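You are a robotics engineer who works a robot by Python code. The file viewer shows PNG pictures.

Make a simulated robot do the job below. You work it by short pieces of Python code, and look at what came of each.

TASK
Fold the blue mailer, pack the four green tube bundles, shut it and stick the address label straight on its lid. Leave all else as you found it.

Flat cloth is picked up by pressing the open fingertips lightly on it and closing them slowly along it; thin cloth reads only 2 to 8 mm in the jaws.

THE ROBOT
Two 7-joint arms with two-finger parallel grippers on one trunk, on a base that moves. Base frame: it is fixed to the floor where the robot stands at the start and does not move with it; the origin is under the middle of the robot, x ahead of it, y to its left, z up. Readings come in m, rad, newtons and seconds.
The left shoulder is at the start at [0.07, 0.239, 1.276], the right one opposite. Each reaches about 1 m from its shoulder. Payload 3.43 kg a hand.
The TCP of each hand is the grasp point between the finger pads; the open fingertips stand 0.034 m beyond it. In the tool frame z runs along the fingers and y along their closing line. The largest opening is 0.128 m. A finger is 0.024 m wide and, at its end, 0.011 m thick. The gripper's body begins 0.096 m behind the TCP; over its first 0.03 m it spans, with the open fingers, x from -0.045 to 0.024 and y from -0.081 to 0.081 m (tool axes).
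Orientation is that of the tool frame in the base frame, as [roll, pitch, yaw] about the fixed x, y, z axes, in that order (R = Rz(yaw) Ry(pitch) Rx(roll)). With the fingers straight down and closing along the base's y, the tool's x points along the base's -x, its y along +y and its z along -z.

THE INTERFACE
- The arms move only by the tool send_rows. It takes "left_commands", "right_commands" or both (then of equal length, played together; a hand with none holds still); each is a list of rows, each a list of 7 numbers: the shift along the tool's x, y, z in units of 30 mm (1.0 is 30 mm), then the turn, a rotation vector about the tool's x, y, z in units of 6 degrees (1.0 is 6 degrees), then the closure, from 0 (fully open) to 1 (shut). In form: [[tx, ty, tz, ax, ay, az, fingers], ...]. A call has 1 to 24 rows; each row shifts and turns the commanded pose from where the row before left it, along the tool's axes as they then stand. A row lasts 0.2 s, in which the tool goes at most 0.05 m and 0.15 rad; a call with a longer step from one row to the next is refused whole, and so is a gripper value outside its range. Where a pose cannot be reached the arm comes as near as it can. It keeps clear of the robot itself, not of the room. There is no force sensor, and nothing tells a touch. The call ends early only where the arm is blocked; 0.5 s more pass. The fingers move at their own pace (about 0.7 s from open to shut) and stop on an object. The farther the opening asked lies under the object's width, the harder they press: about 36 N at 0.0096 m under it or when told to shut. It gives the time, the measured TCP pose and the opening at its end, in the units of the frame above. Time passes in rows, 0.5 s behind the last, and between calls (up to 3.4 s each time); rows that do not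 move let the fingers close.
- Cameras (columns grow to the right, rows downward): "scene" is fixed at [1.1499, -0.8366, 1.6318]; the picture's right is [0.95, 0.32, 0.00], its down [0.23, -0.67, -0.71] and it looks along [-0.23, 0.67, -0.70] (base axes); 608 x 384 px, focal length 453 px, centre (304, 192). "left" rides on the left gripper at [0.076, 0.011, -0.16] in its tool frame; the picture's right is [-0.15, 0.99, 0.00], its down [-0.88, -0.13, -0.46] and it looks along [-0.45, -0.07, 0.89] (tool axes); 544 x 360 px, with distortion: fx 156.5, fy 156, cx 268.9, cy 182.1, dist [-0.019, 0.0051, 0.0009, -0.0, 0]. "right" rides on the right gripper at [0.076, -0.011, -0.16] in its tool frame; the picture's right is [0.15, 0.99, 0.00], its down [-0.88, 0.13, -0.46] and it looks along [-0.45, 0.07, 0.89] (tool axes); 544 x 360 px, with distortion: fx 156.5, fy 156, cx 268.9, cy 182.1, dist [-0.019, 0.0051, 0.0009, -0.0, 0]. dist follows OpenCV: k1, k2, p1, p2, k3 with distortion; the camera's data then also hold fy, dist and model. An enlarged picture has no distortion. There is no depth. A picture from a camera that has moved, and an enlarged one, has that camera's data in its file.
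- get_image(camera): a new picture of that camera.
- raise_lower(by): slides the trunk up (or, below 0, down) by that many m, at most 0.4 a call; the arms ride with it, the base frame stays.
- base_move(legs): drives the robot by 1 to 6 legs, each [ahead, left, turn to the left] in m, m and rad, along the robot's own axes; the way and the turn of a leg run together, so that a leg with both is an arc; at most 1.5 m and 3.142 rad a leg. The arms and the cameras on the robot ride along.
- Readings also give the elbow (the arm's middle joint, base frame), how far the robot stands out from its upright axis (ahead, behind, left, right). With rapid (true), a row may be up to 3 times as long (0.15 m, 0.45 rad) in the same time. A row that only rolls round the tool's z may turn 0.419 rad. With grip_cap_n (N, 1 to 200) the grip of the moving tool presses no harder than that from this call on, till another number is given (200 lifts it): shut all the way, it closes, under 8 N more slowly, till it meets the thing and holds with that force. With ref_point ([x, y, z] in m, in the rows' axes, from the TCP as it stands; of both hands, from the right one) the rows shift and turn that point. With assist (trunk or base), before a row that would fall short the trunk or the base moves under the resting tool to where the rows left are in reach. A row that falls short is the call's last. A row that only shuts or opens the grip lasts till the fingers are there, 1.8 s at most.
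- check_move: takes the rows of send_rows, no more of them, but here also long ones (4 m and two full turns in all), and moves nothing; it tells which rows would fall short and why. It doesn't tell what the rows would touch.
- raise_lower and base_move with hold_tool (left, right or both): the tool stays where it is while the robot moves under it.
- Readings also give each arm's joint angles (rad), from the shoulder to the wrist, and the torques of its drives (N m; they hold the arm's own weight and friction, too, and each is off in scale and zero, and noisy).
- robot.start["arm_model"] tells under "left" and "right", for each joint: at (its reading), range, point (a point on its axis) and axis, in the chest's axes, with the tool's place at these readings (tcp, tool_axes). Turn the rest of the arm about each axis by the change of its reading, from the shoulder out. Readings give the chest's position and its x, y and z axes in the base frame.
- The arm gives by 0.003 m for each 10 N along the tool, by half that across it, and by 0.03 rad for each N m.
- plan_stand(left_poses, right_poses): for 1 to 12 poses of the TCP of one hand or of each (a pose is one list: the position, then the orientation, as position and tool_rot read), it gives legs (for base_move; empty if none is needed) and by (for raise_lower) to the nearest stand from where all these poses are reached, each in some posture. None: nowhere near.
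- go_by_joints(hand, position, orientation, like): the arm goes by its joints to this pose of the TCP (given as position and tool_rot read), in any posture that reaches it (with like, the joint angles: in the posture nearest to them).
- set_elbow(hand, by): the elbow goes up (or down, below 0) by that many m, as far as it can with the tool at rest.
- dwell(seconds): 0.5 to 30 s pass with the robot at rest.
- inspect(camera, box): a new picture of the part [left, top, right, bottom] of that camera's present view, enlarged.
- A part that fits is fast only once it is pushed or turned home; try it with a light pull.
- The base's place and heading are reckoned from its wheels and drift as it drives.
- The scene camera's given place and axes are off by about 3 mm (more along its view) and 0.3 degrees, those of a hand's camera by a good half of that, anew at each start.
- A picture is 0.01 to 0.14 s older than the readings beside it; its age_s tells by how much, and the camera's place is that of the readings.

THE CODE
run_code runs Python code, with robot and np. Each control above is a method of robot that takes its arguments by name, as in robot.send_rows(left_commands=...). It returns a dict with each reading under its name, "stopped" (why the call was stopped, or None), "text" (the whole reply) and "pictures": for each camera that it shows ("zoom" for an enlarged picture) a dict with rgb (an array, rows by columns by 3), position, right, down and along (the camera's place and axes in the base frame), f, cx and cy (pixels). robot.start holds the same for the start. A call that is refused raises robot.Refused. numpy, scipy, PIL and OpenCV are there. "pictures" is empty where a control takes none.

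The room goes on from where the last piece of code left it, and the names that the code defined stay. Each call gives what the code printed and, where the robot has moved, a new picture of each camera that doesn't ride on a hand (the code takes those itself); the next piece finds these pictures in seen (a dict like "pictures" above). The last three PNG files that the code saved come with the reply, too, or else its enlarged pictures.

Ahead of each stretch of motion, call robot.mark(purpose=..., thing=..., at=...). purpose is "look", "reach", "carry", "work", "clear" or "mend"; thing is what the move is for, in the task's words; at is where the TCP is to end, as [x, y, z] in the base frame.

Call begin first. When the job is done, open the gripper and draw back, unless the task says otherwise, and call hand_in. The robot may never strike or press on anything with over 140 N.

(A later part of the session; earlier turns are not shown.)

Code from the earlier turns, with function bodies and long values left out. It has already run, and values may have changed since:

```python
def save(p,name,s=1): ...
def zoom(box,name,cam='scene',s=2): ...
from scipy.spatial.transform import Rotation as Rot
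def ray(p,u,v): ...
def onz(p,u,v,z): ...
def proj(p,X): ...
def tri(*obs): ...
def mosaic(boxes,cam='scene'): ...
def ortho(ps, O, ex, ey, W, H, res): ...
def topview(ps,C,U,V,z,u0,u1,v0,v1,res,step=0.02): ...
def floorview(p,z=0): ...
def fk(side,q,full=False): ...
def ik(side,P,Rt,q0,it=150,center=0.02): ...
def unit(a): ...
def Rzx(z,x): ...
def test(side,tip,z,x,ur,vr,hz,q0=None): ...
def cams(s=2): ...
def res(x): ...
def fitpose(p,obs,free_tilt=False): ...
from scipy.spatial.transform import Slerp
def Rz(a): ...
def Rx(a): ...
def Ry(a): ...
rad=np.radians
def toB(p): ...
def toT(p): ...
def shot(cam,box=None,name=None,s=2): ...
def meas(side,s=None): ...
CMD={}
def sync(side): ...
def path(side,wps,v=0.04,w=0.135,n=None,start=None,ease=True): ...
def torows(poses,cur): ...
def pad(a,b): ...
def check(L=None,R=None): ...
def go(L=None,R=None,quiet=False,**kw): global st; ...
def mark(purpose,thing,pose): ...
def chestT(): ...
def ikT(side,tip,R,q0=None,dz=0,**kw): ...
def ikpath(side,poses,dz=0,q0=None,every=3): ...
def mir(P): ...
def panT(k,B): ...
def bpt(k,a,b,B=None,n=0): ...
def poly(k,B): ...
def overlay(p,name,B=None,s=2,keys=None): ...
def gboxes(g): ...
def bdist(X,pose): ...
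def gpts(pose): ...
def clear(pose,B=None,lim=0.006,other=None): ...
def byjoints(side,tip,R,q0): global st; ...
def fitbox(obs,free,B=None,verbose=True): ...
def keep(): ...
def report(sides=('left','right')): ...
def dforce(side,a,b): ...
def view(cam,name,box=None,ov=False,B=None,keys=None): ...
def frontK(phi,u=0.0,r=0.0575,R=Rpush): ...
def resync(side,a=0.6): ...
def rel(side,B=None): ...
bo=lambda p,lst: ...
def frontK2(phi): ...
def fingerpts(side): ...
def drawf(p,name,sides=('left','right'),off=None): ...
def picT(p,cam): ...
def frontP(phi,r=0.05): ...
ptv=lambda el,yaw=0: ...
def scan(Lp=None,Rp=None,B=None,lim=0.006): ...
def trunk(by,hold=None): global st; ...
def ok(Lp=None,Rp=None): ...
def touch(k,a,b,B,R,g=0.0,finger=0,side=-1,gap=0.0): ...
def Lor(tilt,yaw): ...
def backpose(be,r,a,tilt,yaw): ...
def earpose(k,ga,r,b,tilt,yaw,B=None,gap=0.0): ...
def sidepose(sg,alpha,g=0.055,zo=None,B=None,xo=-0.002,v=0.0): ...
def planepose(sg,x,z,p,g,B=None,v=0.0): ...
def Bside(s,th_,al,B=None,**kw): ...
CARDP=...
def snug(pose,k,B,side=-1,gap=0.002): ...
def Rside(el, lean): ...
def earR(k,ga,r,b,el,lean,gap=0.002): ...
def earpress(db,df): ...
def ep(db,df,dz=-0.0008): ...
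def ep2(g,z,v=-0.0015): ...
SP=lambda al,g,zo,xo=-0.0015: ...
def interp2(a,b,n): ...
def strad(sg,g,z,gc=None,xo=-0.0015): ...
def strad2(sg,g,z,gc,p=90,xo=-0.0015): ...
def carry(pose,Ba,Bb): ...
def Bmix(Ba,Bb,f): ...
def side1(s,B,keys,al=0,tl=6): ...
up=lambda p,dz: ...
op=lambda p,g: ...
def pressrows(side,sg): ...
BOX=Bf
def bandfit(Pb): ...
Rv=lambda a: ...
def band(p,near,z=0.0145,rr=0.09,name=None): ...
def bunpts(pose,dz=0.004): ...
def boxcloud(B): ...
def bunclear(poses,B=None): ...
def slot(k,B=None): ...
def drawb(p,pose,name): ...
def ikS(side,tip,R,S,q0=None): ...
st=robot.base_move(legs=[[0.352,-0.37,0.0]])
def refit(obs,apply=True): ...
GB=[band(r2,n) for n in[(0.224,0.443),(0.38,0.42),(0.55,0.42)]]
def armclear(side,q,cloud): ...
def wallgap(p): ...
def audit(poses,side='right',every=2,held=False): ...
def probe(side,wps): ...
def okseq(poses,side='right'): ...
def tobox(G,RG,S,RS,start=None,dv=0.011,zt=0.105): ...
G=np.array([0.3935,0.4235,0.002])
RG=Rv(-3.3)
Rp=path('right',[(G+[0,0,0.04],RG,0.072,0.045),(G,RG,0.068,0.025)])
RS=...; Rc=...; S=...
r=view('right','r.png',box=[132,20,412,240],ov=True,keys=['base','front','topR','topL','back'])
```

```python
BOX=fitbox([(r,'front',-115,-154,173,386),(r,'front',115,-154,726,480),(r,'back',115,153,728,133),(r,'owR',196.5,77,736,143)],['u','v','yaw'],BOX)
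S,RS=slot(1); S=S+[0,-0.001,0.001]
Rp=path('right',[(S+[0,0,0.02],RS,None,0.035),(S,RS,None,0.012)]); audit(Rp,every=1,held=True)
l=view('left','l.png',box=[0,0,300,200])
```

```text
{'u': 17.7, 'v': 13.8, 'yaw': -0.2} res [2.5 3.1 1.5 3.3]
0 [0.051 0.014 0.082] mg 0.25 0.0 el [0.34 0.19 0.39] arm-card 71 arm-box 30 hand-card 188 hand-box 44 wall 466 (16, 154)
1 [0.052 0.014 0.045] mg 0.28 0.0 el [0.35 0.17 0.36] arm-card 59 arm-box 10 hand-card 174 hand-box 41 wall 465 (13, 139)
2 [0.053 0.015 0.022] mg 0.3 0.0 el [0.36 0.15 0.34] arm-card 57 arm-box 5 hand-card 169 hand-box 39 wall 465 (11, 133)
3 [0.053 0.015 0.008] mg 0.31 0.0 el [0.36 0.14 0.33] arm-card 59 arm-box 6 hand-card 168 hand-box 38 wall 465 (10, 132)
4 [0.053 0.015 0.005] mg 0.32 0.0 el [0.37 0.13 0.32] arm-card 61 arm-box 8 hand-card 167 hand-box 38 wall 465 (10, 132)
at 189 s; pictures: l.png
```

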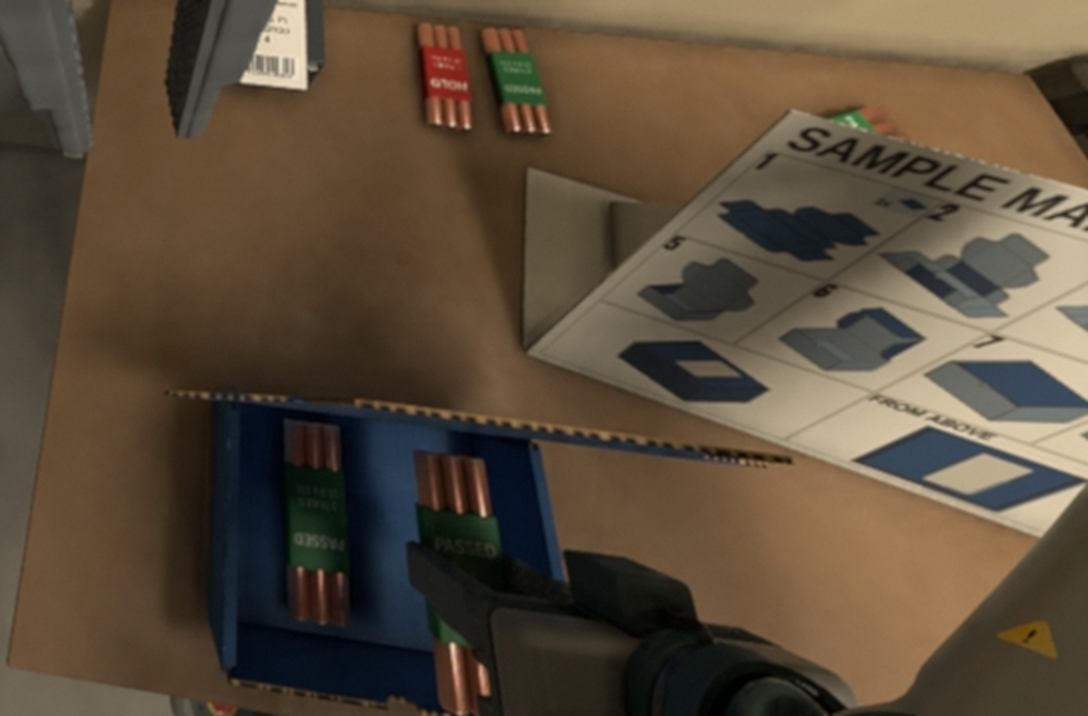

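```python
go(R=Rp+[[S,RS,0.036]],quiet=True); report(('right',))
l=view('left','l.png',box=[60,0,300,140])
cc,an,_=GB[0]; G=np.array([cc[0]-0.002,cc[1]+0.002,0.002]); RG=Rx(rad(4))@Rv(an-180); print(RG[:,2])
def frombox(S,RS,G,RG,start,dv=0.011,zt=0.14):
    sl=Slerp([0,1],Rot.from_matrix([RS,RG])); Rm=lambda f:sl(f).as_matrix()
    return path('right',[(S+[0,0,0.03],RS,0.060,0.028),(np.array([S[0]+0.004,S[1]+dv*0.8,0.20]),RS,0.066),(np.array([S[0]+0.03,S[1]+dv+0.015,0.315]),RS,0.07),(np.array([S[0]+0.075,0.13,0.335]),Rm(.15),0.07),(np.array([G[0]*0.8+0.02,G[1]-0.10,0.315]),Rm(.7),0.07),(G+[-0.003,-0.022,0.23],Rm(.95),0.068),(G-RG[:,2]*zt,RG,0.066)],v=0.048,w=0.14,start=start)
Rp=frombox(S,RS,G,RG,[S,RS,0.06]); print(len(Rp),okseq(Rp[1::2])); audit(Rp+path('right',[(G,RG)],start=Rp[-1]))
```

```text
right tip [52.3 15.4  6.2] dev [-0.5  0.7  0.7] rot [-0.23  0.21  0.09] w 0.048 q [ 0.95 -0.16 -2.09  1.74  0.88 -1.35  2.15] el [0.34 0.17 0.37]
t 190.6 chest z 1.4311 None {"right joints allow a turn about the tool's z of": [1.745, -5.411]}
[ 0.      0.0698 -0.9976]
23 ok
0 [0.053 0.015 0.016] mg 0.27 0.0 el [0.35 0.16 0.36] arm-card 59 arm-box 1 hand-card 161 hand-box 30 wall 465 
2 [0.053 0.016 0.077] mg 0.29 0.0 el [0.36 0.17 0.36] arm-card 57 arm-box 25 hand-card 176 hand-box 35 wall 464 
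4 [0.055 0.021 0.162] mg 0.27 0.0 el [0.34 0.19 0.41] arm-card 77 arm-box 81 hand-card 211 hand-box 43 wall 459 
6 [0.062 0.028 0.249] mg 0.24 0.0 el [0.33 0.23 0.48] arm-card 137 arm-box 158 hand-card 244 hand-box 68 wall 452 
8 [0.084 0.042 0.316] mg 0.27 0.0 el [0.35 0.25 0.57] arm-card 221 arm-box 232 hand-card 258 hand-box 61 wall 438 
10 [0.12  0.113 0.334] mg 0.33 0.0 el [0.42 0.27 0.62] arm-card 271 arm-box 250 hand-card 198 hand-box 39 wall 369 
12 [0.152 0.19  0.334] mg 0.42 0.0 el [0.48 0.27 0.64] arm-card 289 arm-box 261 hand-card 127 hand-box 77 wall 294 
14 [0.181 0.269 0.328] mg 0.56 0.0 el [0.52 0.26 0.64] arm-card 281 arm-box 287 hand-card 69 hand-box 152 wall 217 
16 [0.205 0.341 0.317] mg 0.59 0.0 el [0.53 0.26 0.64] arm-card 266 arm-box 319 hand-card 62 hand-box 224 wall 147 
18 [0.225 0.405 0.275] mg 0.63 0.0 el [0.53 0.26 0.61] arm-card 236 arm-box 334 hand-card 94 hand-box 261 wall 85 
20 [0.234 0.435 0.204] mg 0.68 0.0 el [0.52 0.25 0.56] arm-card 180 arm-box 317 hand-card 116 hand-box 252 wall 56 
22 [0.235 0.441 0.142] mg 0.65 0.0 el [0.51 0.25 0.51] arm-card 131 arm-box 295 hand-card 60 hand-box 243 wall 50 
24 [0.235 0.445 0.089] mg 0.61 0.0 el [0.49 0.24 0.47] arm-card 94 arm-box 279 hand-card 33 hand-box 242 wall 47 
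26 [0.235 0.45  0.019] mg 0.53 0.0 el [0.46 0.22 0.43] arm-card 44 arm-box 254 hand-card 46 hand-box 238 wall 42 
27 [0.235 0.451 0.002] mg 0.51 0.0 el [0.45 0.21 0.42] arm-card 31 arm-box 243 hand-card 55 hand-box 238 wall 41
at 191 s; pictures: scene, l.png
```

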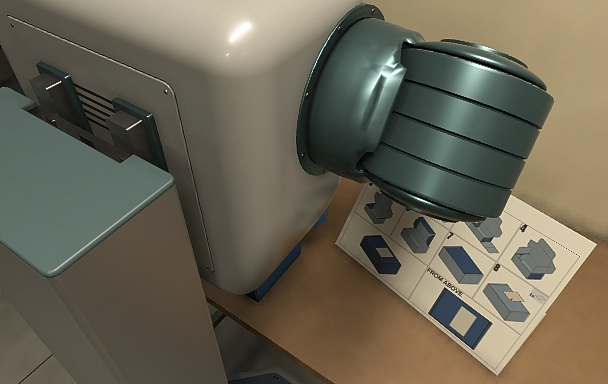

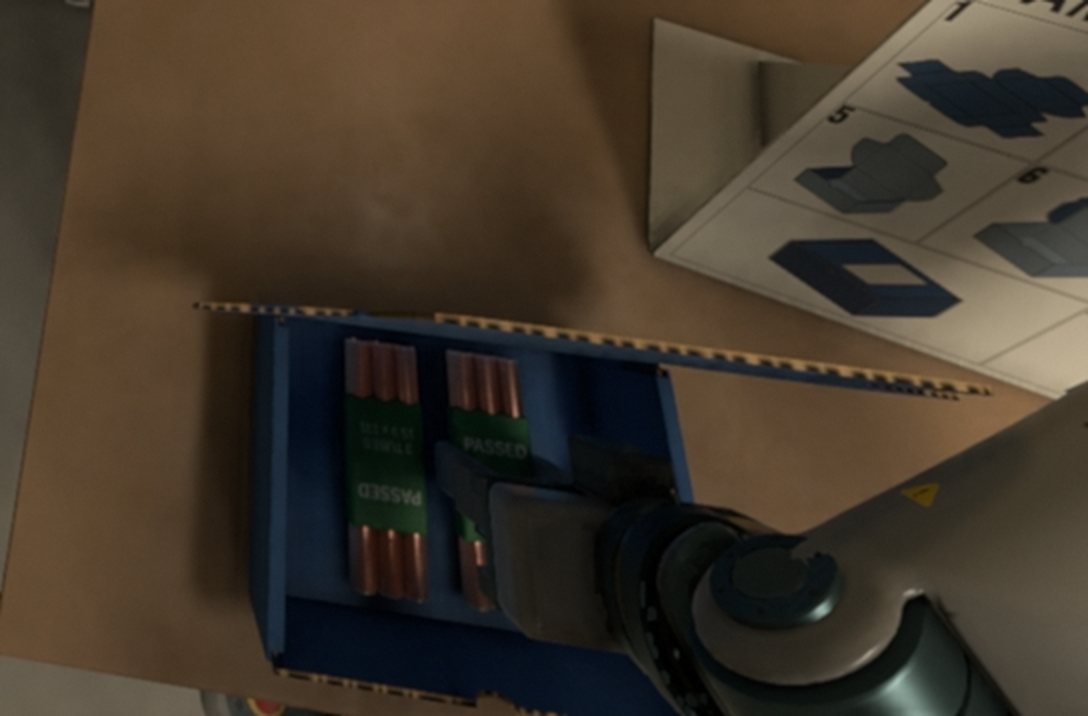

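```python
RG=Rx(rad(3))@Rv(an-180); Rp=frombox(S,RS,G,RG,[S,RS,0.06])
mark('clear','green tube bundle',[S+[0,0,0.1],RS]); go(R=[[S,RS,0.060]],quiet=True)
mark('reach','green tube bundle',[G,RG])
go(R=Rp,quiet=True); report(('right',))
r=view('right','r.png',box=[152,40,392,240]); print(band(r,G,name='a.png')); print(armclear('right',st['right_joint angles'],CARDP))
```

```text
right tip [235.2 444.3 143.6] dev [0.2 0.8 1.8] rot [-0.14  0.3  -0.32] w 0.0663 q [ 1.26  0.25 -1.64  1.28  1.27 -1.32  1.06] el [0.51 0.24 0.5 ]
t 196.5 chest z 1.4317 None {"right joints allow a turn about the tool's z of": [2.618, -4.014]}
(array([0.2351, 0.4498]), np.float64(92.04540326411183), array([0.0671, 0.0473]))
137
at 197 s; pictures: scene, r.png, a.png
```

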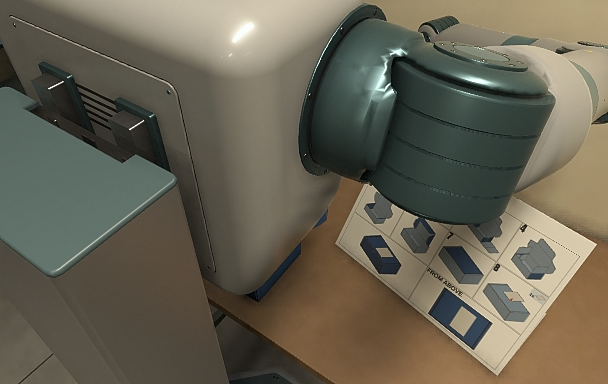

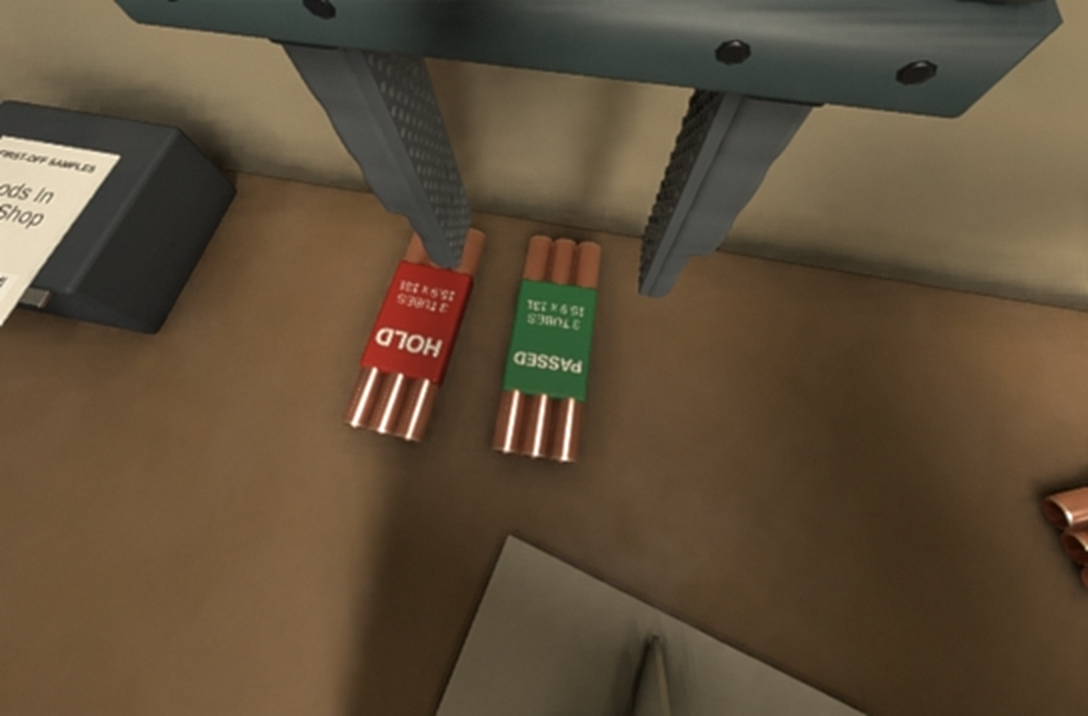

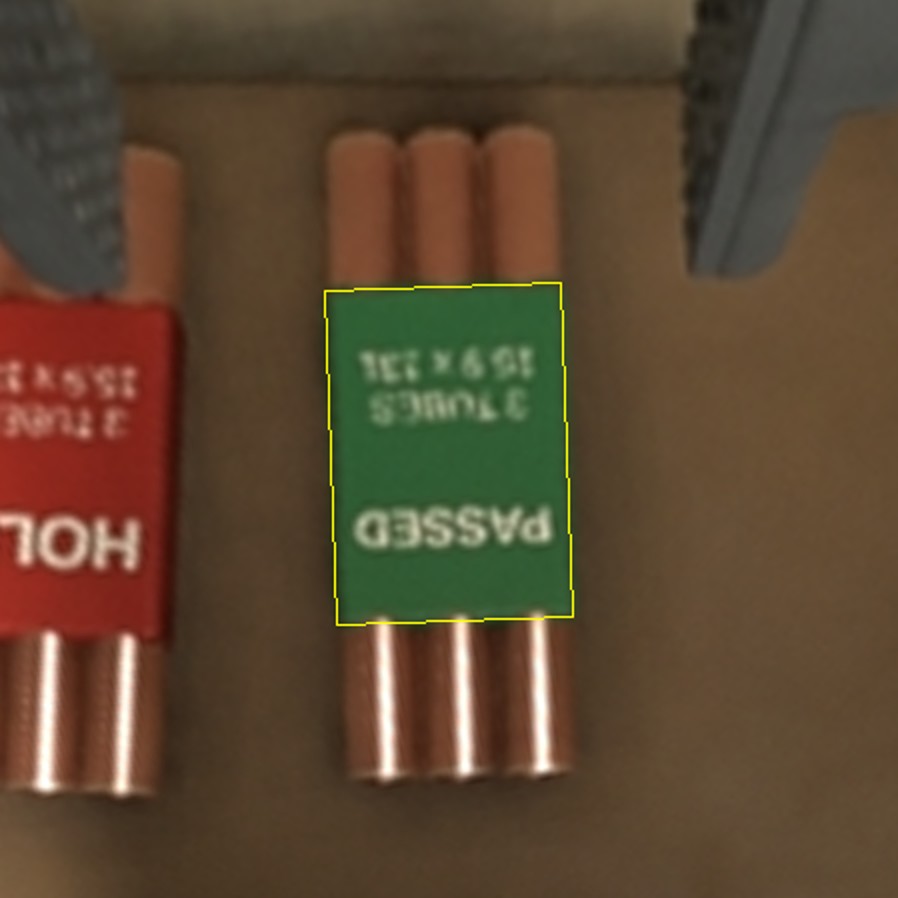

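```python
G=np.array([0.235,0.449,0.0025]); RG=Rx(rad(3))@Rv(-88)
S,RS=slot(2); S=np.array([-0.0152,S[1]-0.001,0.0235]); RS=Rx(rad(3))@RS
Rc=tobox(G,RG,S,RS,start=[G,RG,0.036],dv=0.004); Rd=path('right',[(S+[0,0,0.02],RS,None,0.035),(S,RS,None,0.012)],start=Rc[-1])
print(okseq([[G,RG,0.036]]+Rc[3:12:3]+Rc[12:]+[[S,RS,0.036]]))
audit(path('right',[(G,RG)])+Rc+Rd,held=True)
```

```text
ok
0 [0.235 0.444 0.124] mg 0.63 0.0 el [0.5  0.24 0.48] arm-card 121 arm-box 293 hand-card 51 hand-box 247 wall 44 (278, 125)
2 [0.235 0.447 0.055] mg 0.58 0.0 el [0.48 0.23 0.44] arm-card 70 arm-box 272 hand-card 37 hand-box 242 wall 41 (288, 162)
4 [0.235 0.449 0.003] mg 0.51 0.0 el [0.45 0.21 0.41] arm-card 31 arm-box 244 hand-card 56 hand-box 240 wall 39 (301, 189)
6 [0.235 0.447 0.046] mg 0.57 0.0 el [0.47 0.22 0.43] arm-card 60 arm-box 266 hand-card 37 hand-box 241 wall 41 (290, 166)
8 [0.234 0.444 0.127] mg 0.63 0.0 el [0.5  0.23 0.47] arm-card 116 arm-box 291 hand-card 53 hand-box 247 wall 44 (277, 124)
10 [0.23  0.438 0.214] mg 0.52 0.0 el [0.52 0.25 0.51] arm-card 164 arm-box 324 hand-card 120 hand-box 260 wall 50 (270, 77)
12 [0.224 0.419 0.27 ] mg 0.47 0.0 el [0.53 0.25 0.55] arm-card 202 arm-box 342 hand-card 104 hand-box 269 wall 70 (255, 49)
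14 [0.214 0.341 0.312] mg 0.44 0.0 el [0.54 0.26 0.58] arm-card 234 arm-box 317 hand-card 57 hand-box 231 wall 148 (182, 44)
16 [0.199 0.255 0.335] mg 0.45 0.0 el [0.54 0.26 0.61] arm-card 263 arm-box 290 hand-card 81 hand-box 151 wall 234 (106, 71)
18 [0.158 0.193 0.339] mg 0.39 0.0 el [0.48 0.27 0.63] arm-card 284 arm-box 267 hand-card 130 hand-box 87 wall 297 (50, 96)
20 [0.09  0.135 0.342] mg 0.38 0.0 el [0.39 0.27 0.65] arm-card 301 arm-box 257 hand-card 202 hand-box 48 wall 355 (42, 166)
22 [0.036 0.079 0.343] mg 0.2 0.0 el [0.31 0.25 0.66] arm-card 314 arm-box 261 hand-card 271 hand-box 52 wall 410 (46, 237)
24 [0.004 0.024 0.317] mg 0.05 0.0 el [0.25 0.23 0.65] arm-card 303 arm-box 248 hand-card 315 hand-box 79 wall 466 (30, 281)
26 [-0.01   0.019  0.244] mg 0.01 0.0 el [0.24 0.22 0.58] arm-card 240 arm-box 180 hand-card 293 hand-box 76 wall 470 (22, 262)
28 [-0.014  0.017  0.161] mg 0.04 0.0 el [0.25 0.2  0.49] arm-card 157 arm-box 100 hand-card 262 hand-box 54 wall 473 (19, 234)
30 [-0.015  0.015  0.105] mg 0.08 0.0 el [0.27 0.18 0.42] arm-card 105 arm-box 44 hand-card 240 hand-box 52 wall 475 (17, 215)
32 [-0.015  0.015  0.055] mg 0.12 0.0 el [0.29 0.15 0.36] arm-card 86 arm-box 8 hand-card 222 hand-box 46 wall 475 (13, 198)
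34 [-0.015  0.015  0.026] mg 0.15 0.0 el [0.3  0.12 0.33] arm-card 89 arm-box 1 hand-card 217 hand-box 45 wall 475 (11, 192)
35 [-0.015  0.015  0.024] mg 0.16 0.0 el [0.3  0.11 0.32] arm-card 90 arm-box 4 hand-card 217 hand-box 45 wall 475 (11, 192)
at 197 s; pictures: scene
```

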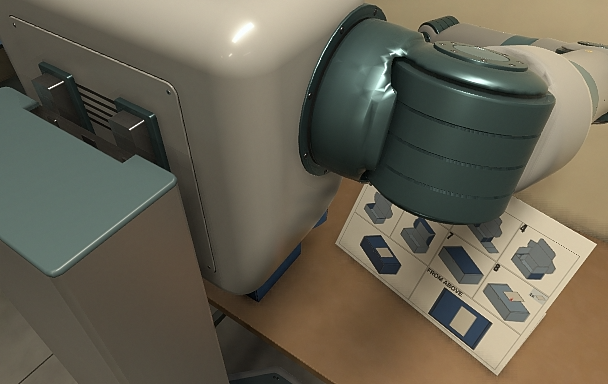

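```python
Rp=path('right',[(G-RG[:,2]*0.04,RG,0.064,0.045),(G,RG,0.062,0.025)])
go(R=Rp+[[G,RG,0.036]],quiet=True); report(('right',)); print(armclear('right',st['right_joint angles'],CARDP))
if 0.045<st['right_grip_width']<0.052:
    Rc=tobox(G,RG,S,RS,dv=0.010)
    mark('carry','green tube bundle',[S,RS])
    go(R=Rc,quiet=True); report(('right',))
r=view('right','r.png',box=[132,20,412,240],ov=True,keys=['base','front','topR','topL','back']); l=view('left','l.png',box=[0,0,300,200])
```

```text
right tip [235.1 449.5   3.7] dev [0.1 0.5 1.2] rot [-0.03  0.42 -0.01] w 0.0484 q [ 1.08  0.12 -1.68  0.91  1.22 -1.11  0.88] el [0.45 0.22 0.42]
t 198.4 chest z 1.4322 None {"right joints allow a turn about the tool's z of": [2.269, -3.84]}
37
right tip [-14.4  15.1 106.8] dev [0.8 0.1 1.8] rot [-0.13  0.19  0.16] w 0.0484 q [ 1.05 -0.32 -1.95  1.77  1.   -1.52  2.22] el [0.27 0.17 0.42]
t 204.8 chest z 1.4316 None {"right joints allow a turn about the tool's z of": [1.047, -5.236]}
at 205 s; pictures: scene, r.png, l.png
```

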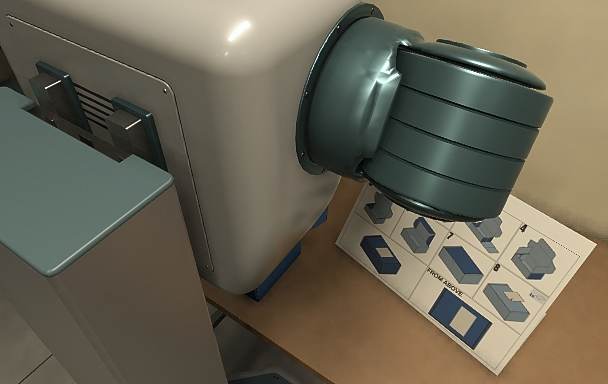

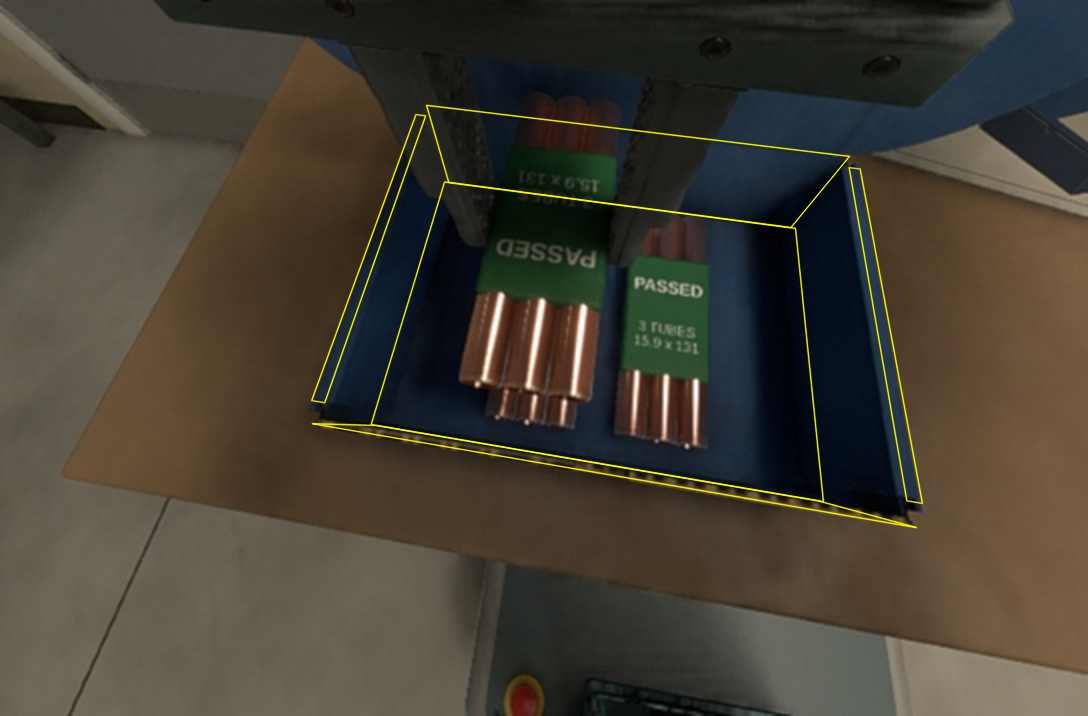

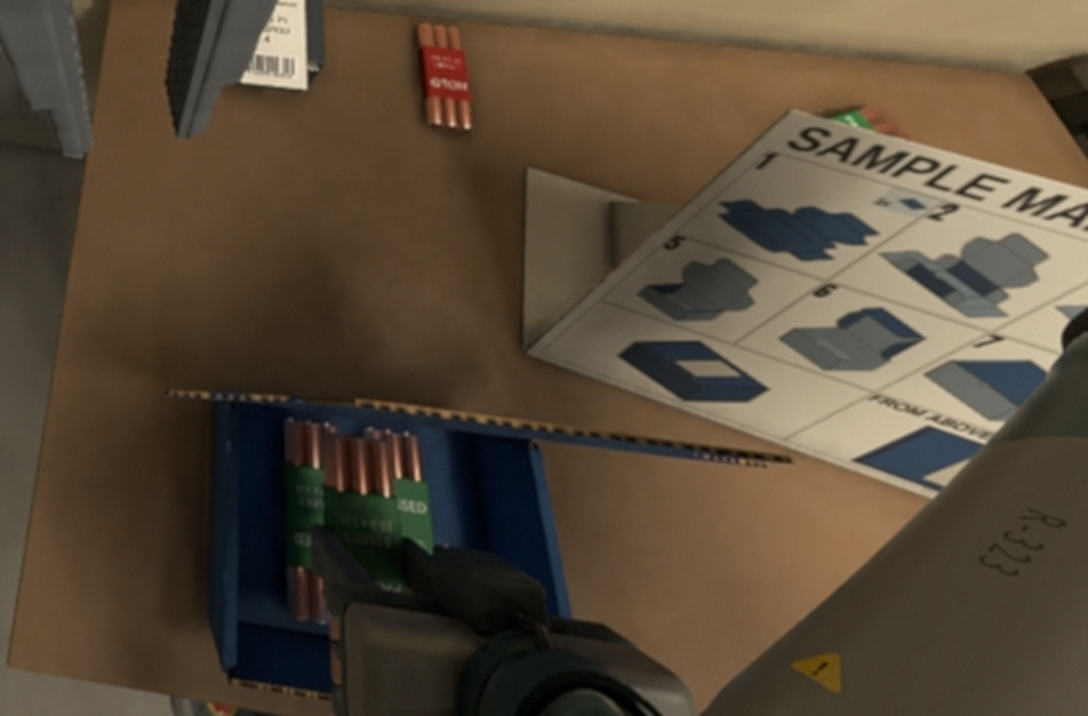

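```python
S=np.array([-0.015,0.015,0.0215])
Rd=path('right',[(S+[0,0,0.02],RS,None,0.035),(S,RS,None,0.012)]); s0=st
go(R=Rd+[[S,RS,0.036]],quiet=True); report(('right',)); print(dforce('right',s0,st)[0])
cc,an,_=GB[2]; G=np.array([cc[0]-0.002,cc[1]+0.002,0.002]); RG=Rv(an-180)
Rp=frombox(S,RS,G,RG,[S,RS,0.06]); print(len(Rp),okseq(Rp[1::2])); audit(Rp+path('right',[(G,RG)],start=Rp[-1]),every=3)
l=view('left','l.png',box=[60,0,300,140])
```

```text
right tip [-15.1  14.7  23.3] dev [-0.1 -0.3  1.8] rot [-0.13  0.19  0.16] w 0.0484 q [ 0.85 -0.28 -1.97  1.6   0.83 -1.48  2.08] el [0.29 0.13 0.36]
t 206.3 chest z 1.4315 None {"right joints allow a turn about the tool's z of": [1.047, -1.222]}
[-1.2891 -1.5879  0.744 ]
29 ok
0 [-0.015  0.015  0.032] mg 0.14 0.0 el [0.3  0.13 0.34] arm-card 88 arm-box 2 hand-card 209 hand-box 33 wall 475 
3 [-0.013  0.019  0.136] mg 0.13 0.0 el [0.29 0.15 0.38] arm-card 87 arm-box 47 hand-card 240 hand-box 50 wall 471 
6 [-0.002  0.03   0.268] mg 0.09 0.0 el [0.27 0.21 0.49] arm-card 154 arm-box 161 hand-card 283 hand-box 67 wall 460 
9 [0.039 0.092 0.331] mg 0.23 0.0 el [0.33 0.25 0.6 ] arm-card 251 arm-box 246 hand-card 249 hand-box 37 wall 392 
12 [0.115 0.172 0.334] mg 0.45 0.0 el [0.43 0.27 0.64] arm-card 286 arm-box 254 hand-card 163 hand-box 68 wall 303 
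15 [0.228 0.22  0.332] mg 0.36 0.0 el [0.56 0.25 0.65] arm-card 291 arm-box 286 hand-card 92 hand-box 144 wall 249 
18 [0.354 0.26  0.326] mg 0.35 0.0 el [0.68 0.19 0.64] arm-card 273 arm-box 354 hand-card 63 hand-box 248 wall 200 
21 [0.464 0.307 0.317] mg 0.48 0.0 el [0.75 0.13 0.63] arm-card 267 arm-box 437 hand-card 57 hand-box 347 wall 146 
24 [0.555 0.373 0.267] mg 0.63 0.0 el [0.76 0.11 0.6 ] arm-card 242 arm-box 466 hand-card 104 hand-box 433 wall 73 
27 [0.574 0.413 0.164] mg 0.75 0.0 el [0.73 0.14 0.54] arm-card 172 arm-box 465 hand-card 109 hand-box 419 wall 31 
30 [0.575 0.416 0.09 ] mg 0.83 0.0 el [0.71 0.14 0.5 ] arm-card 116 arm-box 459 hand-card 108 hand-box 400 wall 28 
33 [0.575 0.416 0.002] mg 0.93 0.0 el [0.68 0.14 0.44] arm-card 53 arm-box 428 hand-card 121 hand-box 393 wall 28
at 206 s; pictures: scene, l.png
```

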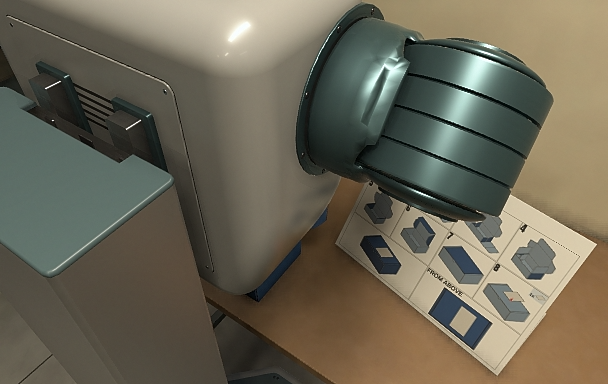

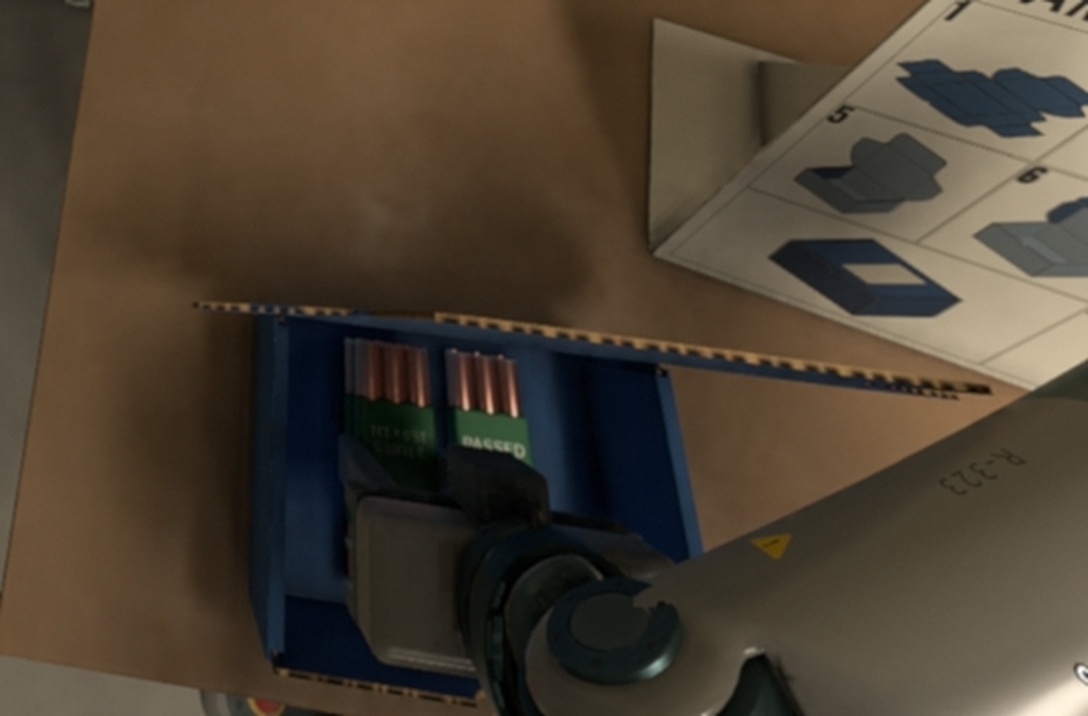

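```python
mark('clear','green tube bundle',[S+[0,0,0.1],RS]); go(R=[[S,RS,0.060]],quiet=True)
mark('reach','green tube bundle',[G,RG])
go(R=Rp,quiet=True); report(('right',))
r=view('right','r.png',box=[152,40,392,240]); print(band(r,G)); print(armclear('right',st['right_joint angles'],CARDP)); l=view('left','l.png',box=[60,0,300,140])
```

```text
right tip [578.1 415.6 141.8] dev [ 3.6 -0.5 -0.2] rot [0.21 0.02 0.08] w 0.0672 q [ 1.18  0.85 -1.52  1.43  1.34 -1.29  1.81] el [0.74 0.13 0.51]
t 215.2 chest z 1.4316 None {"right joints allow a turn about the tool's z of": [1.222, -4.712]}
(array([0.5777, 0.4136]), np.float64(21.67465335795303), array([0.0479, 0.0666]))
148
at 215 s; pictures: scene, r.png, l.png
```

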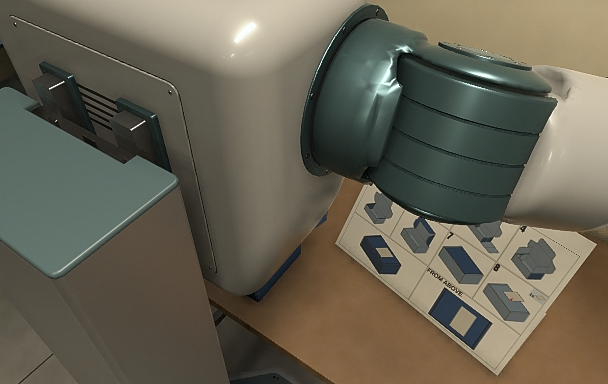

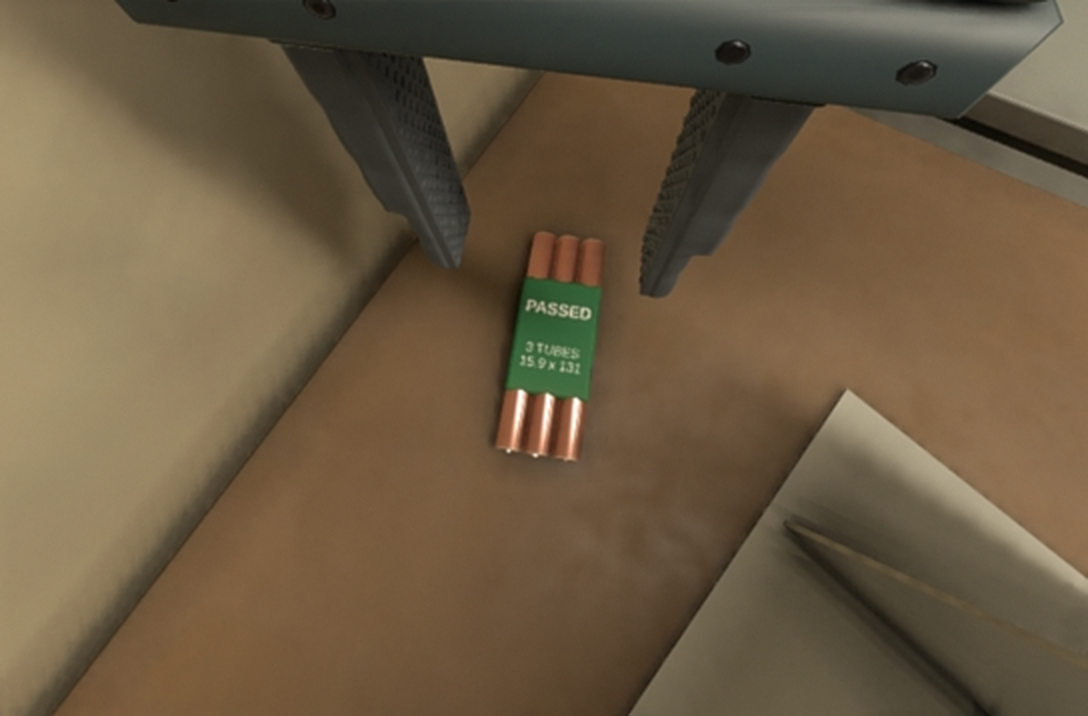

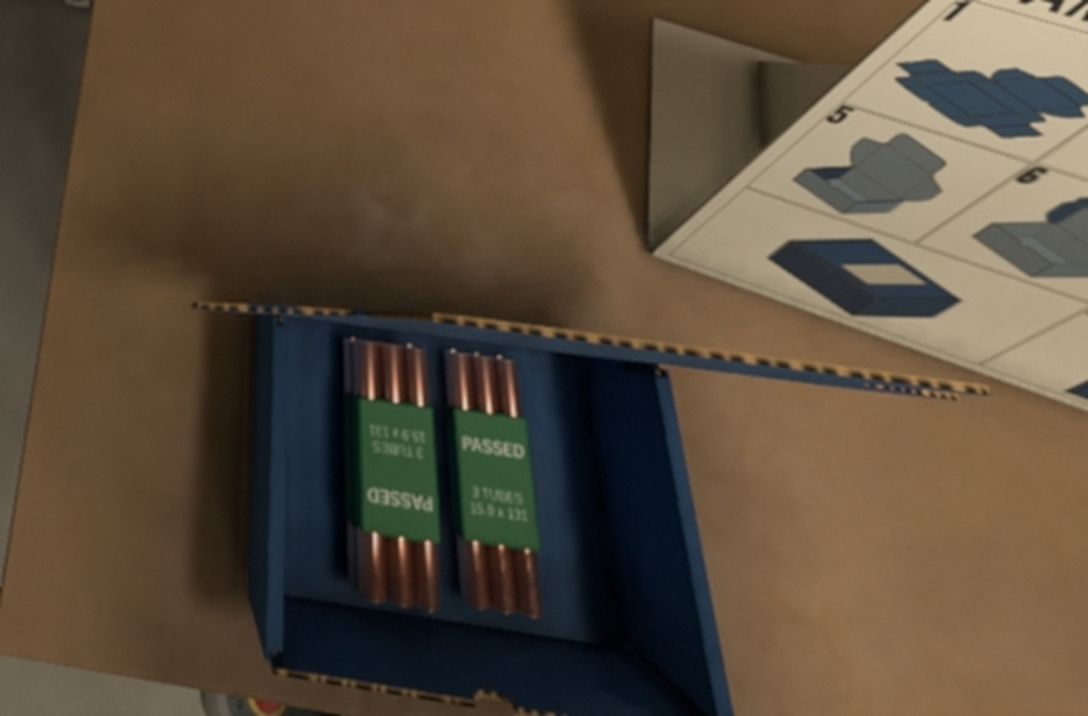

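```python
resync('right',0.6)
G=np.array([0.5772,0.4136,0.002]); RG=Rv(-158.4)
S=np.array([0.0535,0.015,0.0205]); RS=Rv(-90.2)
Rc=tobox(G,RG,S,RS,start=[G,RG,0.036]); t=okseq([[G,RG,0.036]]+Rc[3:14:3]+Rc[14:]+[[S,RS,0.036]]); print(t,len(Rc),bunclear(Rc))
assert t=='ok'
Rp=path('right',[(G+[0,0,0.04],RG,0.068,0.045),(G,RG,0.066,0.025)])
go(R=Rp+[[G,RG,0.036]],quiet=True); report(('right',))
if 0.045<st['right_grip_width']<0.052:
    mark('carry','green tube bundle',[S,RS])
    go(R=Rc,quiet=True); report(('right',))
r=view('right','r.png',box=[132,20,412,240],ov=True,keys=['base','front','topR','topL','back'])
```

```text
ok 30 [(439, 231), (432, 216), (426, 195), (421, 171), (418, 144), (415, 121), (414, 109), (407, 98), (384, 78), (351, 55), (313, 45), (274, 55), (238, 63), (208, 67), (182, 69), (150, 72), (115, 83), (85, 100), (64, 121), (51, 143), (44, 170), (44, 197), (33, 224), (21, 236), (17, 227), (15, 211), (14, 194), (14, 181), (16, 168), (16, 161)]
right tip [575.5 413.7   1.6] dev [-1.7  0.1 -0.4] rot [-0.3   0.19  0.02] w 0.0481 q [ 1.    0.69 -1.54  1.11  1.31 -1.08  1.68] el [0.69 0.14 0.44]
t 217.3 chest z 1.4333 None {"right joints allow a turn about the tool's z of": [1.396, -4.712]}
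right tip [ 51.5  15.4 107.8] dev [-2.   0.4  2.8] rot [-0.17  0.09 -0.18] w 0.0481 q [ 1.12 -0.19 -2.    1.94  1.03 -1.44  2.29] el [0.33 0.2  0.43]
t 224.7 chest z 1.432 None {"right joints allow a turn about the tool's z of": [1.222, -5.411]}
at 225 s; pictures: scene, r.png
```

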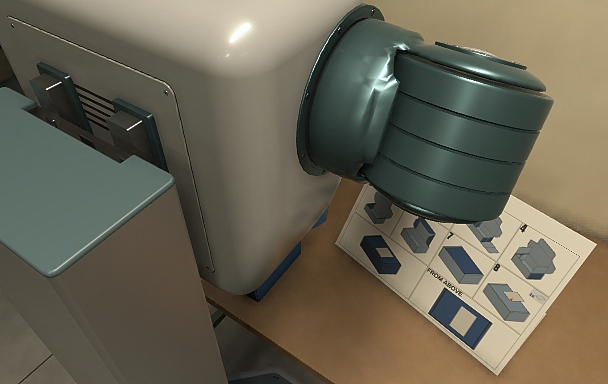

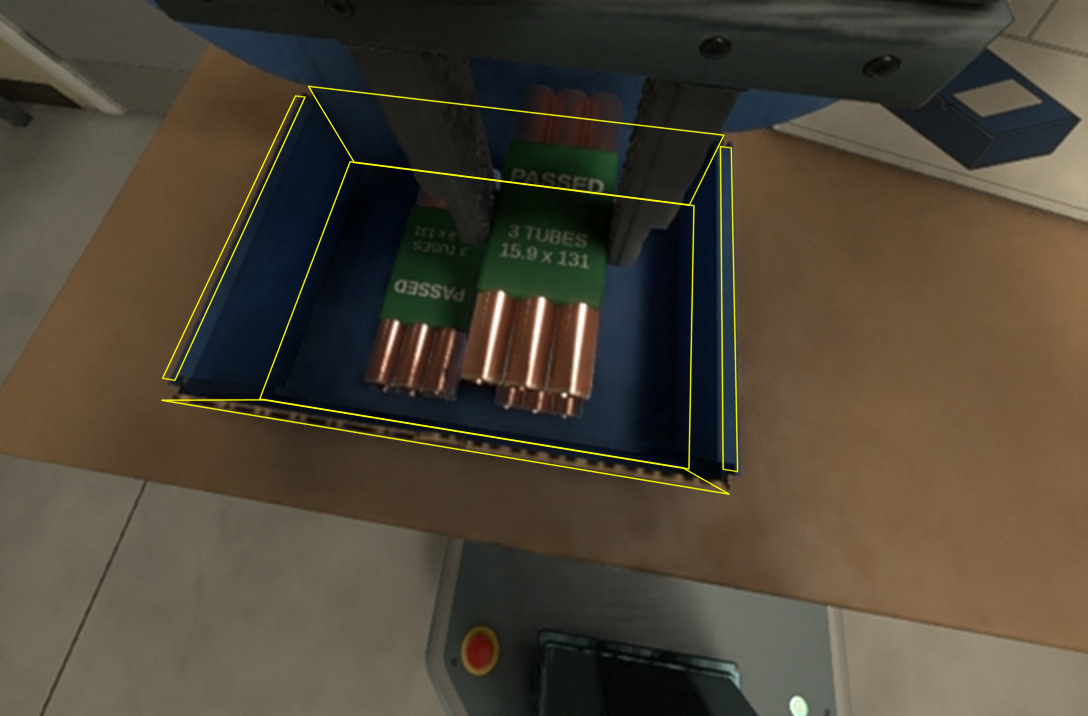

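```python
resync('right',0.7)
S=np.array([0.0540,0.0142,0.020])
Rd=path('right',[(S+[0,0,0.02],RS,None,0.035),(S,RS,None,0.012)]); s0=st
go(R=Rd+[[S,RS,0.036]],quiet=True); report(('right',)); print(dforce('right',s0,st)[0])
Ru=path('right',[(S+[0,0,0.03],RS,0.057,0.025),(S+[0.004,0.002,0.13],RS,0.04)],v=0.048,start=[S,RS,0.057])
for p in Ru:
    if p[0][2]<0.075: p[2]=0.057
mark('clear','green tube bundle',Ru[-1])
go(R=[[S,RS,0.057]]+Ru,quiet=True); report(('right',))
r=view('right','r.png',box=[132,20,412,240]); l=view('left','l.png',box=[0,0,300,200])
```

```text
right tip [52.3 16.  22.1] dev [-1.7  1.8  2.1] rot [-0.17  0.09 -0.35] w 0.0481 q [ 1.   -0.18 -2.11  1.77  0.92 -1.33  2.21] el [0.33 0.18 0.39]
t 226.0 chest z 1.4335 None {"right joints allow a turn about the tool's z of": [1.745, -5.411]}
[ 0.2506 -1.7847 -4.7664]
right tip [ 57.2  17.6 150.1] dev [-0.8  1.4  0.1] rot [0.17 0.15 0.17] w 0.0398 q [ 1.18 -0.19 -1.94  2.03  1.09 -1.49  2.32] el [0.33 0.22 0.47]
t 228.1 chest z 1.4337 None {"right joints allow a turn about the tool's z of": [1.047, -5.411]}
at 228 s; pictures: scene, r.png, l.png
```

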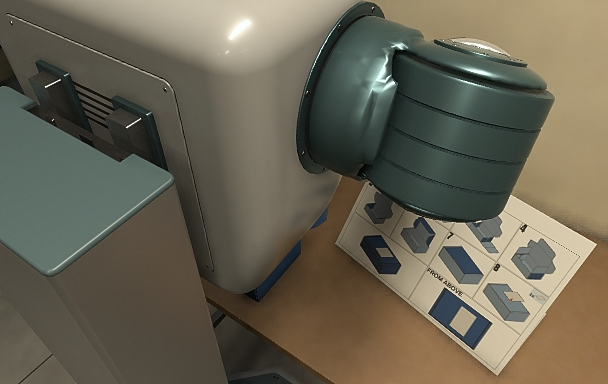

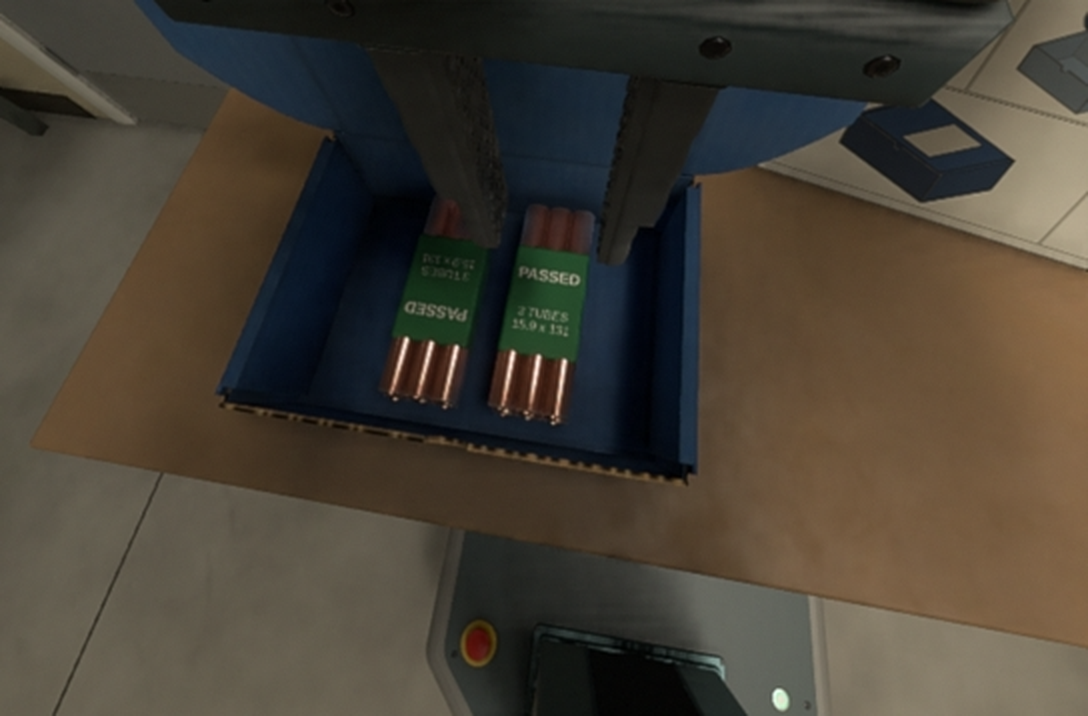

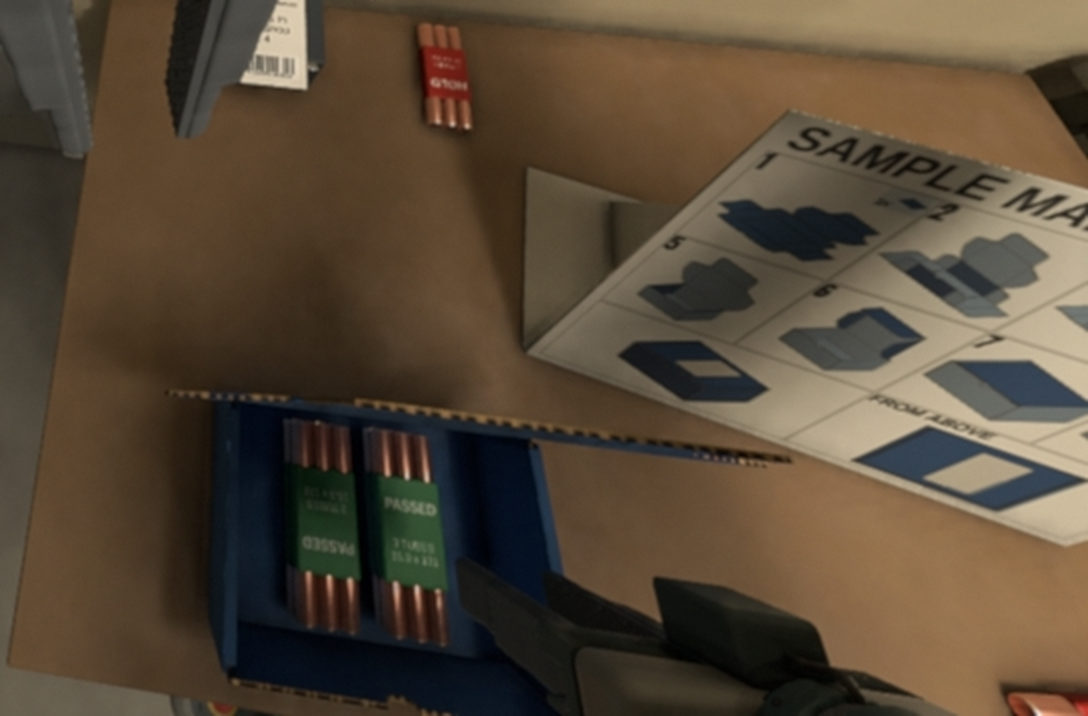

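```python
def flappose(s,B,g=0.0,d=40,sl=98):
    sg=1 if s=='R' else -1; Rk,_=panT('fl'+s,B)
    return [bpt('fl'+s,sg*(107+d),153+sl,B,-1.3),Rzx(-Rk[:,1],sg*Rk[:,0]),g]
def Blid(B,be,ph,tau=0,back=None):
    back=back or B['back']; return dict(B,flR=be,flL=be,back=back,lid=ph+90-back,tuck=tau)
def clamp(B,r,g,el,a=0):
    """front fingertip's pad edge on the tuck at r mm from its fold, the other finger behind the fold"""
    Rb,_=panT('base',B); R=Rb@Rzx([0,np.cos(rad(el)),-np.sin(rad(el))],[1,0,0])
    f=1 if R[:,1]@Rb[:,1]<0 else -1
    return [touch('tuck',a,301+r,B,R,g,finger=f,gap=-0.0005),R,g]
S3=(0.017,-0.60,-0.18)
for side,s in(('right','R'),('left','L')):
    q=None
    for be,ph in[(0,-4),(30,-4),(60,-2),(94,10),(94,30),(94,54)]:
        B=Blid(BOX,be,ph); p=flappose(s,B); q,e,mg,el=ikS(side,p[0],p[1],S3,q); print(s,be,ph,np.round(p[0],3),np.round(q,2),round(e,3),round(mg,2),np.round(el,2),[c for c in clear(p,B,0.008,other=flappose('L' if s=='R' else 'R',B)) if c[0]!='fl'+s])
    if s=='R':
        for tau,r_,g in[(0,60,.075),(30,58,.075),(56,54,.072),(80,50,.066),(108,45,.056)]:
            B=Blid(BOX,88,54,tau); p=clamp(B,r_,g,70); q,e,mg,el=ikS(side,p[0],p[1],S3,q); print(tau,np.round(p[0],3),np.round(q,2),round(e,3),round(mg,2),np.round(el,2),clear(p,B,0.008))
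        B=Blid(BOX,88,72,108); p=clamp(B,45,.056,56); q,e,mg,el=ikS(side,p[0],p[1],S3,q); print(np.round(p[0],3),np.round(q,2),round(e,3),round(mg,2),np.round(el,2),clear(p,B,0.008))
for xs in(1,-1):
    R=Rzx([0,np.cos(rad(20)),-np.sin(rad(20))],[xs,0,0])
    for tip in[(-0.11,0.38,0.07),(0.017,-0.02,0.09)]:
        q2,e,mg,el=ikS('left',tip,R,S3,q); print('label',xs,tip,np.round(q2,2),round(e,3),round(mg,2),np.round(el,2))
```

```text
R 0 -4 [0.165 0.103 0.174] [ 1.6   0.42 -1.66  1.25  1.68 -1.55 -0.73] 0.0 0.45 [ 0.39 -0.13  0.46] []
R 30 -4 [0.16  0.083 0.175] [ 1.62  0.44 -1.67  1.35  1.69 -1.54 -0.14] 0.0 0.47 [ 0.41 -0.13  0.47] []
R 60 -2 [0.146 0.065 0.175] [ 1.62  0.46 -1.67  1.46  1.66 -1.51  0.48] 0.0 0.5 [ 0.41 -0.13  0.47] []
R 94 10 [0.123 0.039 0.166] [ 1.6   0.51 -1.67  1.77  1.42 -1.43  1.35] 0.0 0.58 [ 0.43 -0.14  0.46] []
R 94 30 [0.123 0.012 0.141] [ 1.47  0.58 -1.67  2.13  0.89 -1.49  1.69] 0.0 0.39 [ 0.46 -0.16  0.41] []
R 94 54 [ 0.123 -0.008  0.102] [ 0.82  0.56 -1.34  2.29 -0.   -1.72  1.45] 0.0 0.22 [ 0.45 -0.25  0.2 ] []
0 [ 0.018 -0.028  0.219] [ 1.78  0.31 -1.75  2.    1.35 -1.42  0.16] 0.0 0.52 [ 0.35 -0.12  0.53] [('tuck', 'f+tip', 3.5)]
30 [ 0.017 -0.041  0.189] [ 1.73  0.3  -1.77  2.03  1.29 -1.43  0.21] 0.0 0.48 [ 0.35 -0.12  0.51] [('tuck', 'f+tip', 3.4)]
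56 [ 0.018 -0.037  0.161] [ 1.66  0.3  -1.78  2.02  1.22 -1.43  0.21] 0.0 0.5 [ 0.35 -0.11  0.48] [('tuck', 'f+tip', 2.3)]
80 [ 0.018 -0.027  0.145] [ 1.62  0.31 -1.77  1.98  1.18 -1.43  0.18] 0.0 0.53 [ 0.35 -0.11  0.46] [('tuck', 'f+tip', 3.3)]
108 [ 0.018 -0.013  0.134] [ 1.58  0.31 -1.76  1.94  1.16 -1.43  0.14] 0.0 0.58 [ 0.35 -0.11  0.45] [('lid', 'f-tip', 6.5), ('tuck', 'f+tip', 2.3)]
[ 0.018 -0.024  0.096] [ 1.47  0.28 -1.85  2.09  0.76 -1.55  0.36] 0.0 0.43 [ 0.34 -0.11  0.4 ] [('front', 'f+tip', 7.8), ('lid', 'f-tip', 3.6), ('tuck', 'f+tip', 2.3)]
L 0 -4 [-0.129  0.104  0.174] [ 1.61  0.37 -1.66  1.22  1.68 -1.56 -0.75] 0.0 0.45 [-0.35 -0.13  0.46] []
L 30 -4 [-0.124  0.084  0.175] [ 1.62  0.4  -1.67  1.32  1.69 -1.55 -0.16] 0.0 0.46 [-0.37 -0.13  0.47] []
L 60 -2 [-0.11   0.066  0.175] [ 1.62  0.42 -1.68  1.43  1.66 -1.52  0.47] 0.0 0.49 [-0.37 -0.13  0.47] []
L 94 10 [-0.088  0.04   0.166] [ 1.61  0.48 -1.68  1.74  1.42 -1.43  1.34] 0.0 0.58 [-0.4  -0.14  0.46] []
L 94 30 [-0.088  0.012  0.141] [ 1.47  0.55 -1.68  2.11  0.89 -1.49  1.67] 0.0 0.41 [-0.42 -0.16  0.41] []
L 94 54 [-0.088 -0.007  0.102] [ 0.84  0.54 -1.36  2.28  0.01 -1.71  1.45] 0.0 0.24 [-0.42 -0.25  0.2 ] []
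label 1 (-0.11, 0.38, 0.07) [ 0.81 -0.12 -0.14  0.79 -0.4  -0.43  2.01] 0.0 0.28 [-0.17 -0.21  0.18]
label 1 (0.017, -0.02, 0.09) [ 0.   -0.08 -0.7   2.09 -0.76 -1.12  2.17] 0.0 0.32 [-0.17 -0.51  0.03]
label -1 (-0.11, 0.38, 0.07) [ 1.07  0.17 -1.32  0.79 -0.18 -0.59 -0.11] 0.0 0.57 [-0.27 -0.16  0.25]
label -1 (0.017, -0.02, 0.09) [ 0.29  0.16 -1.03  2.09 -0.7  -1.43 -0.61] 0.0 0.42 [-0.26 -0.4   0.04]
at 228 s; pictures: none, as the robot has not moved
```

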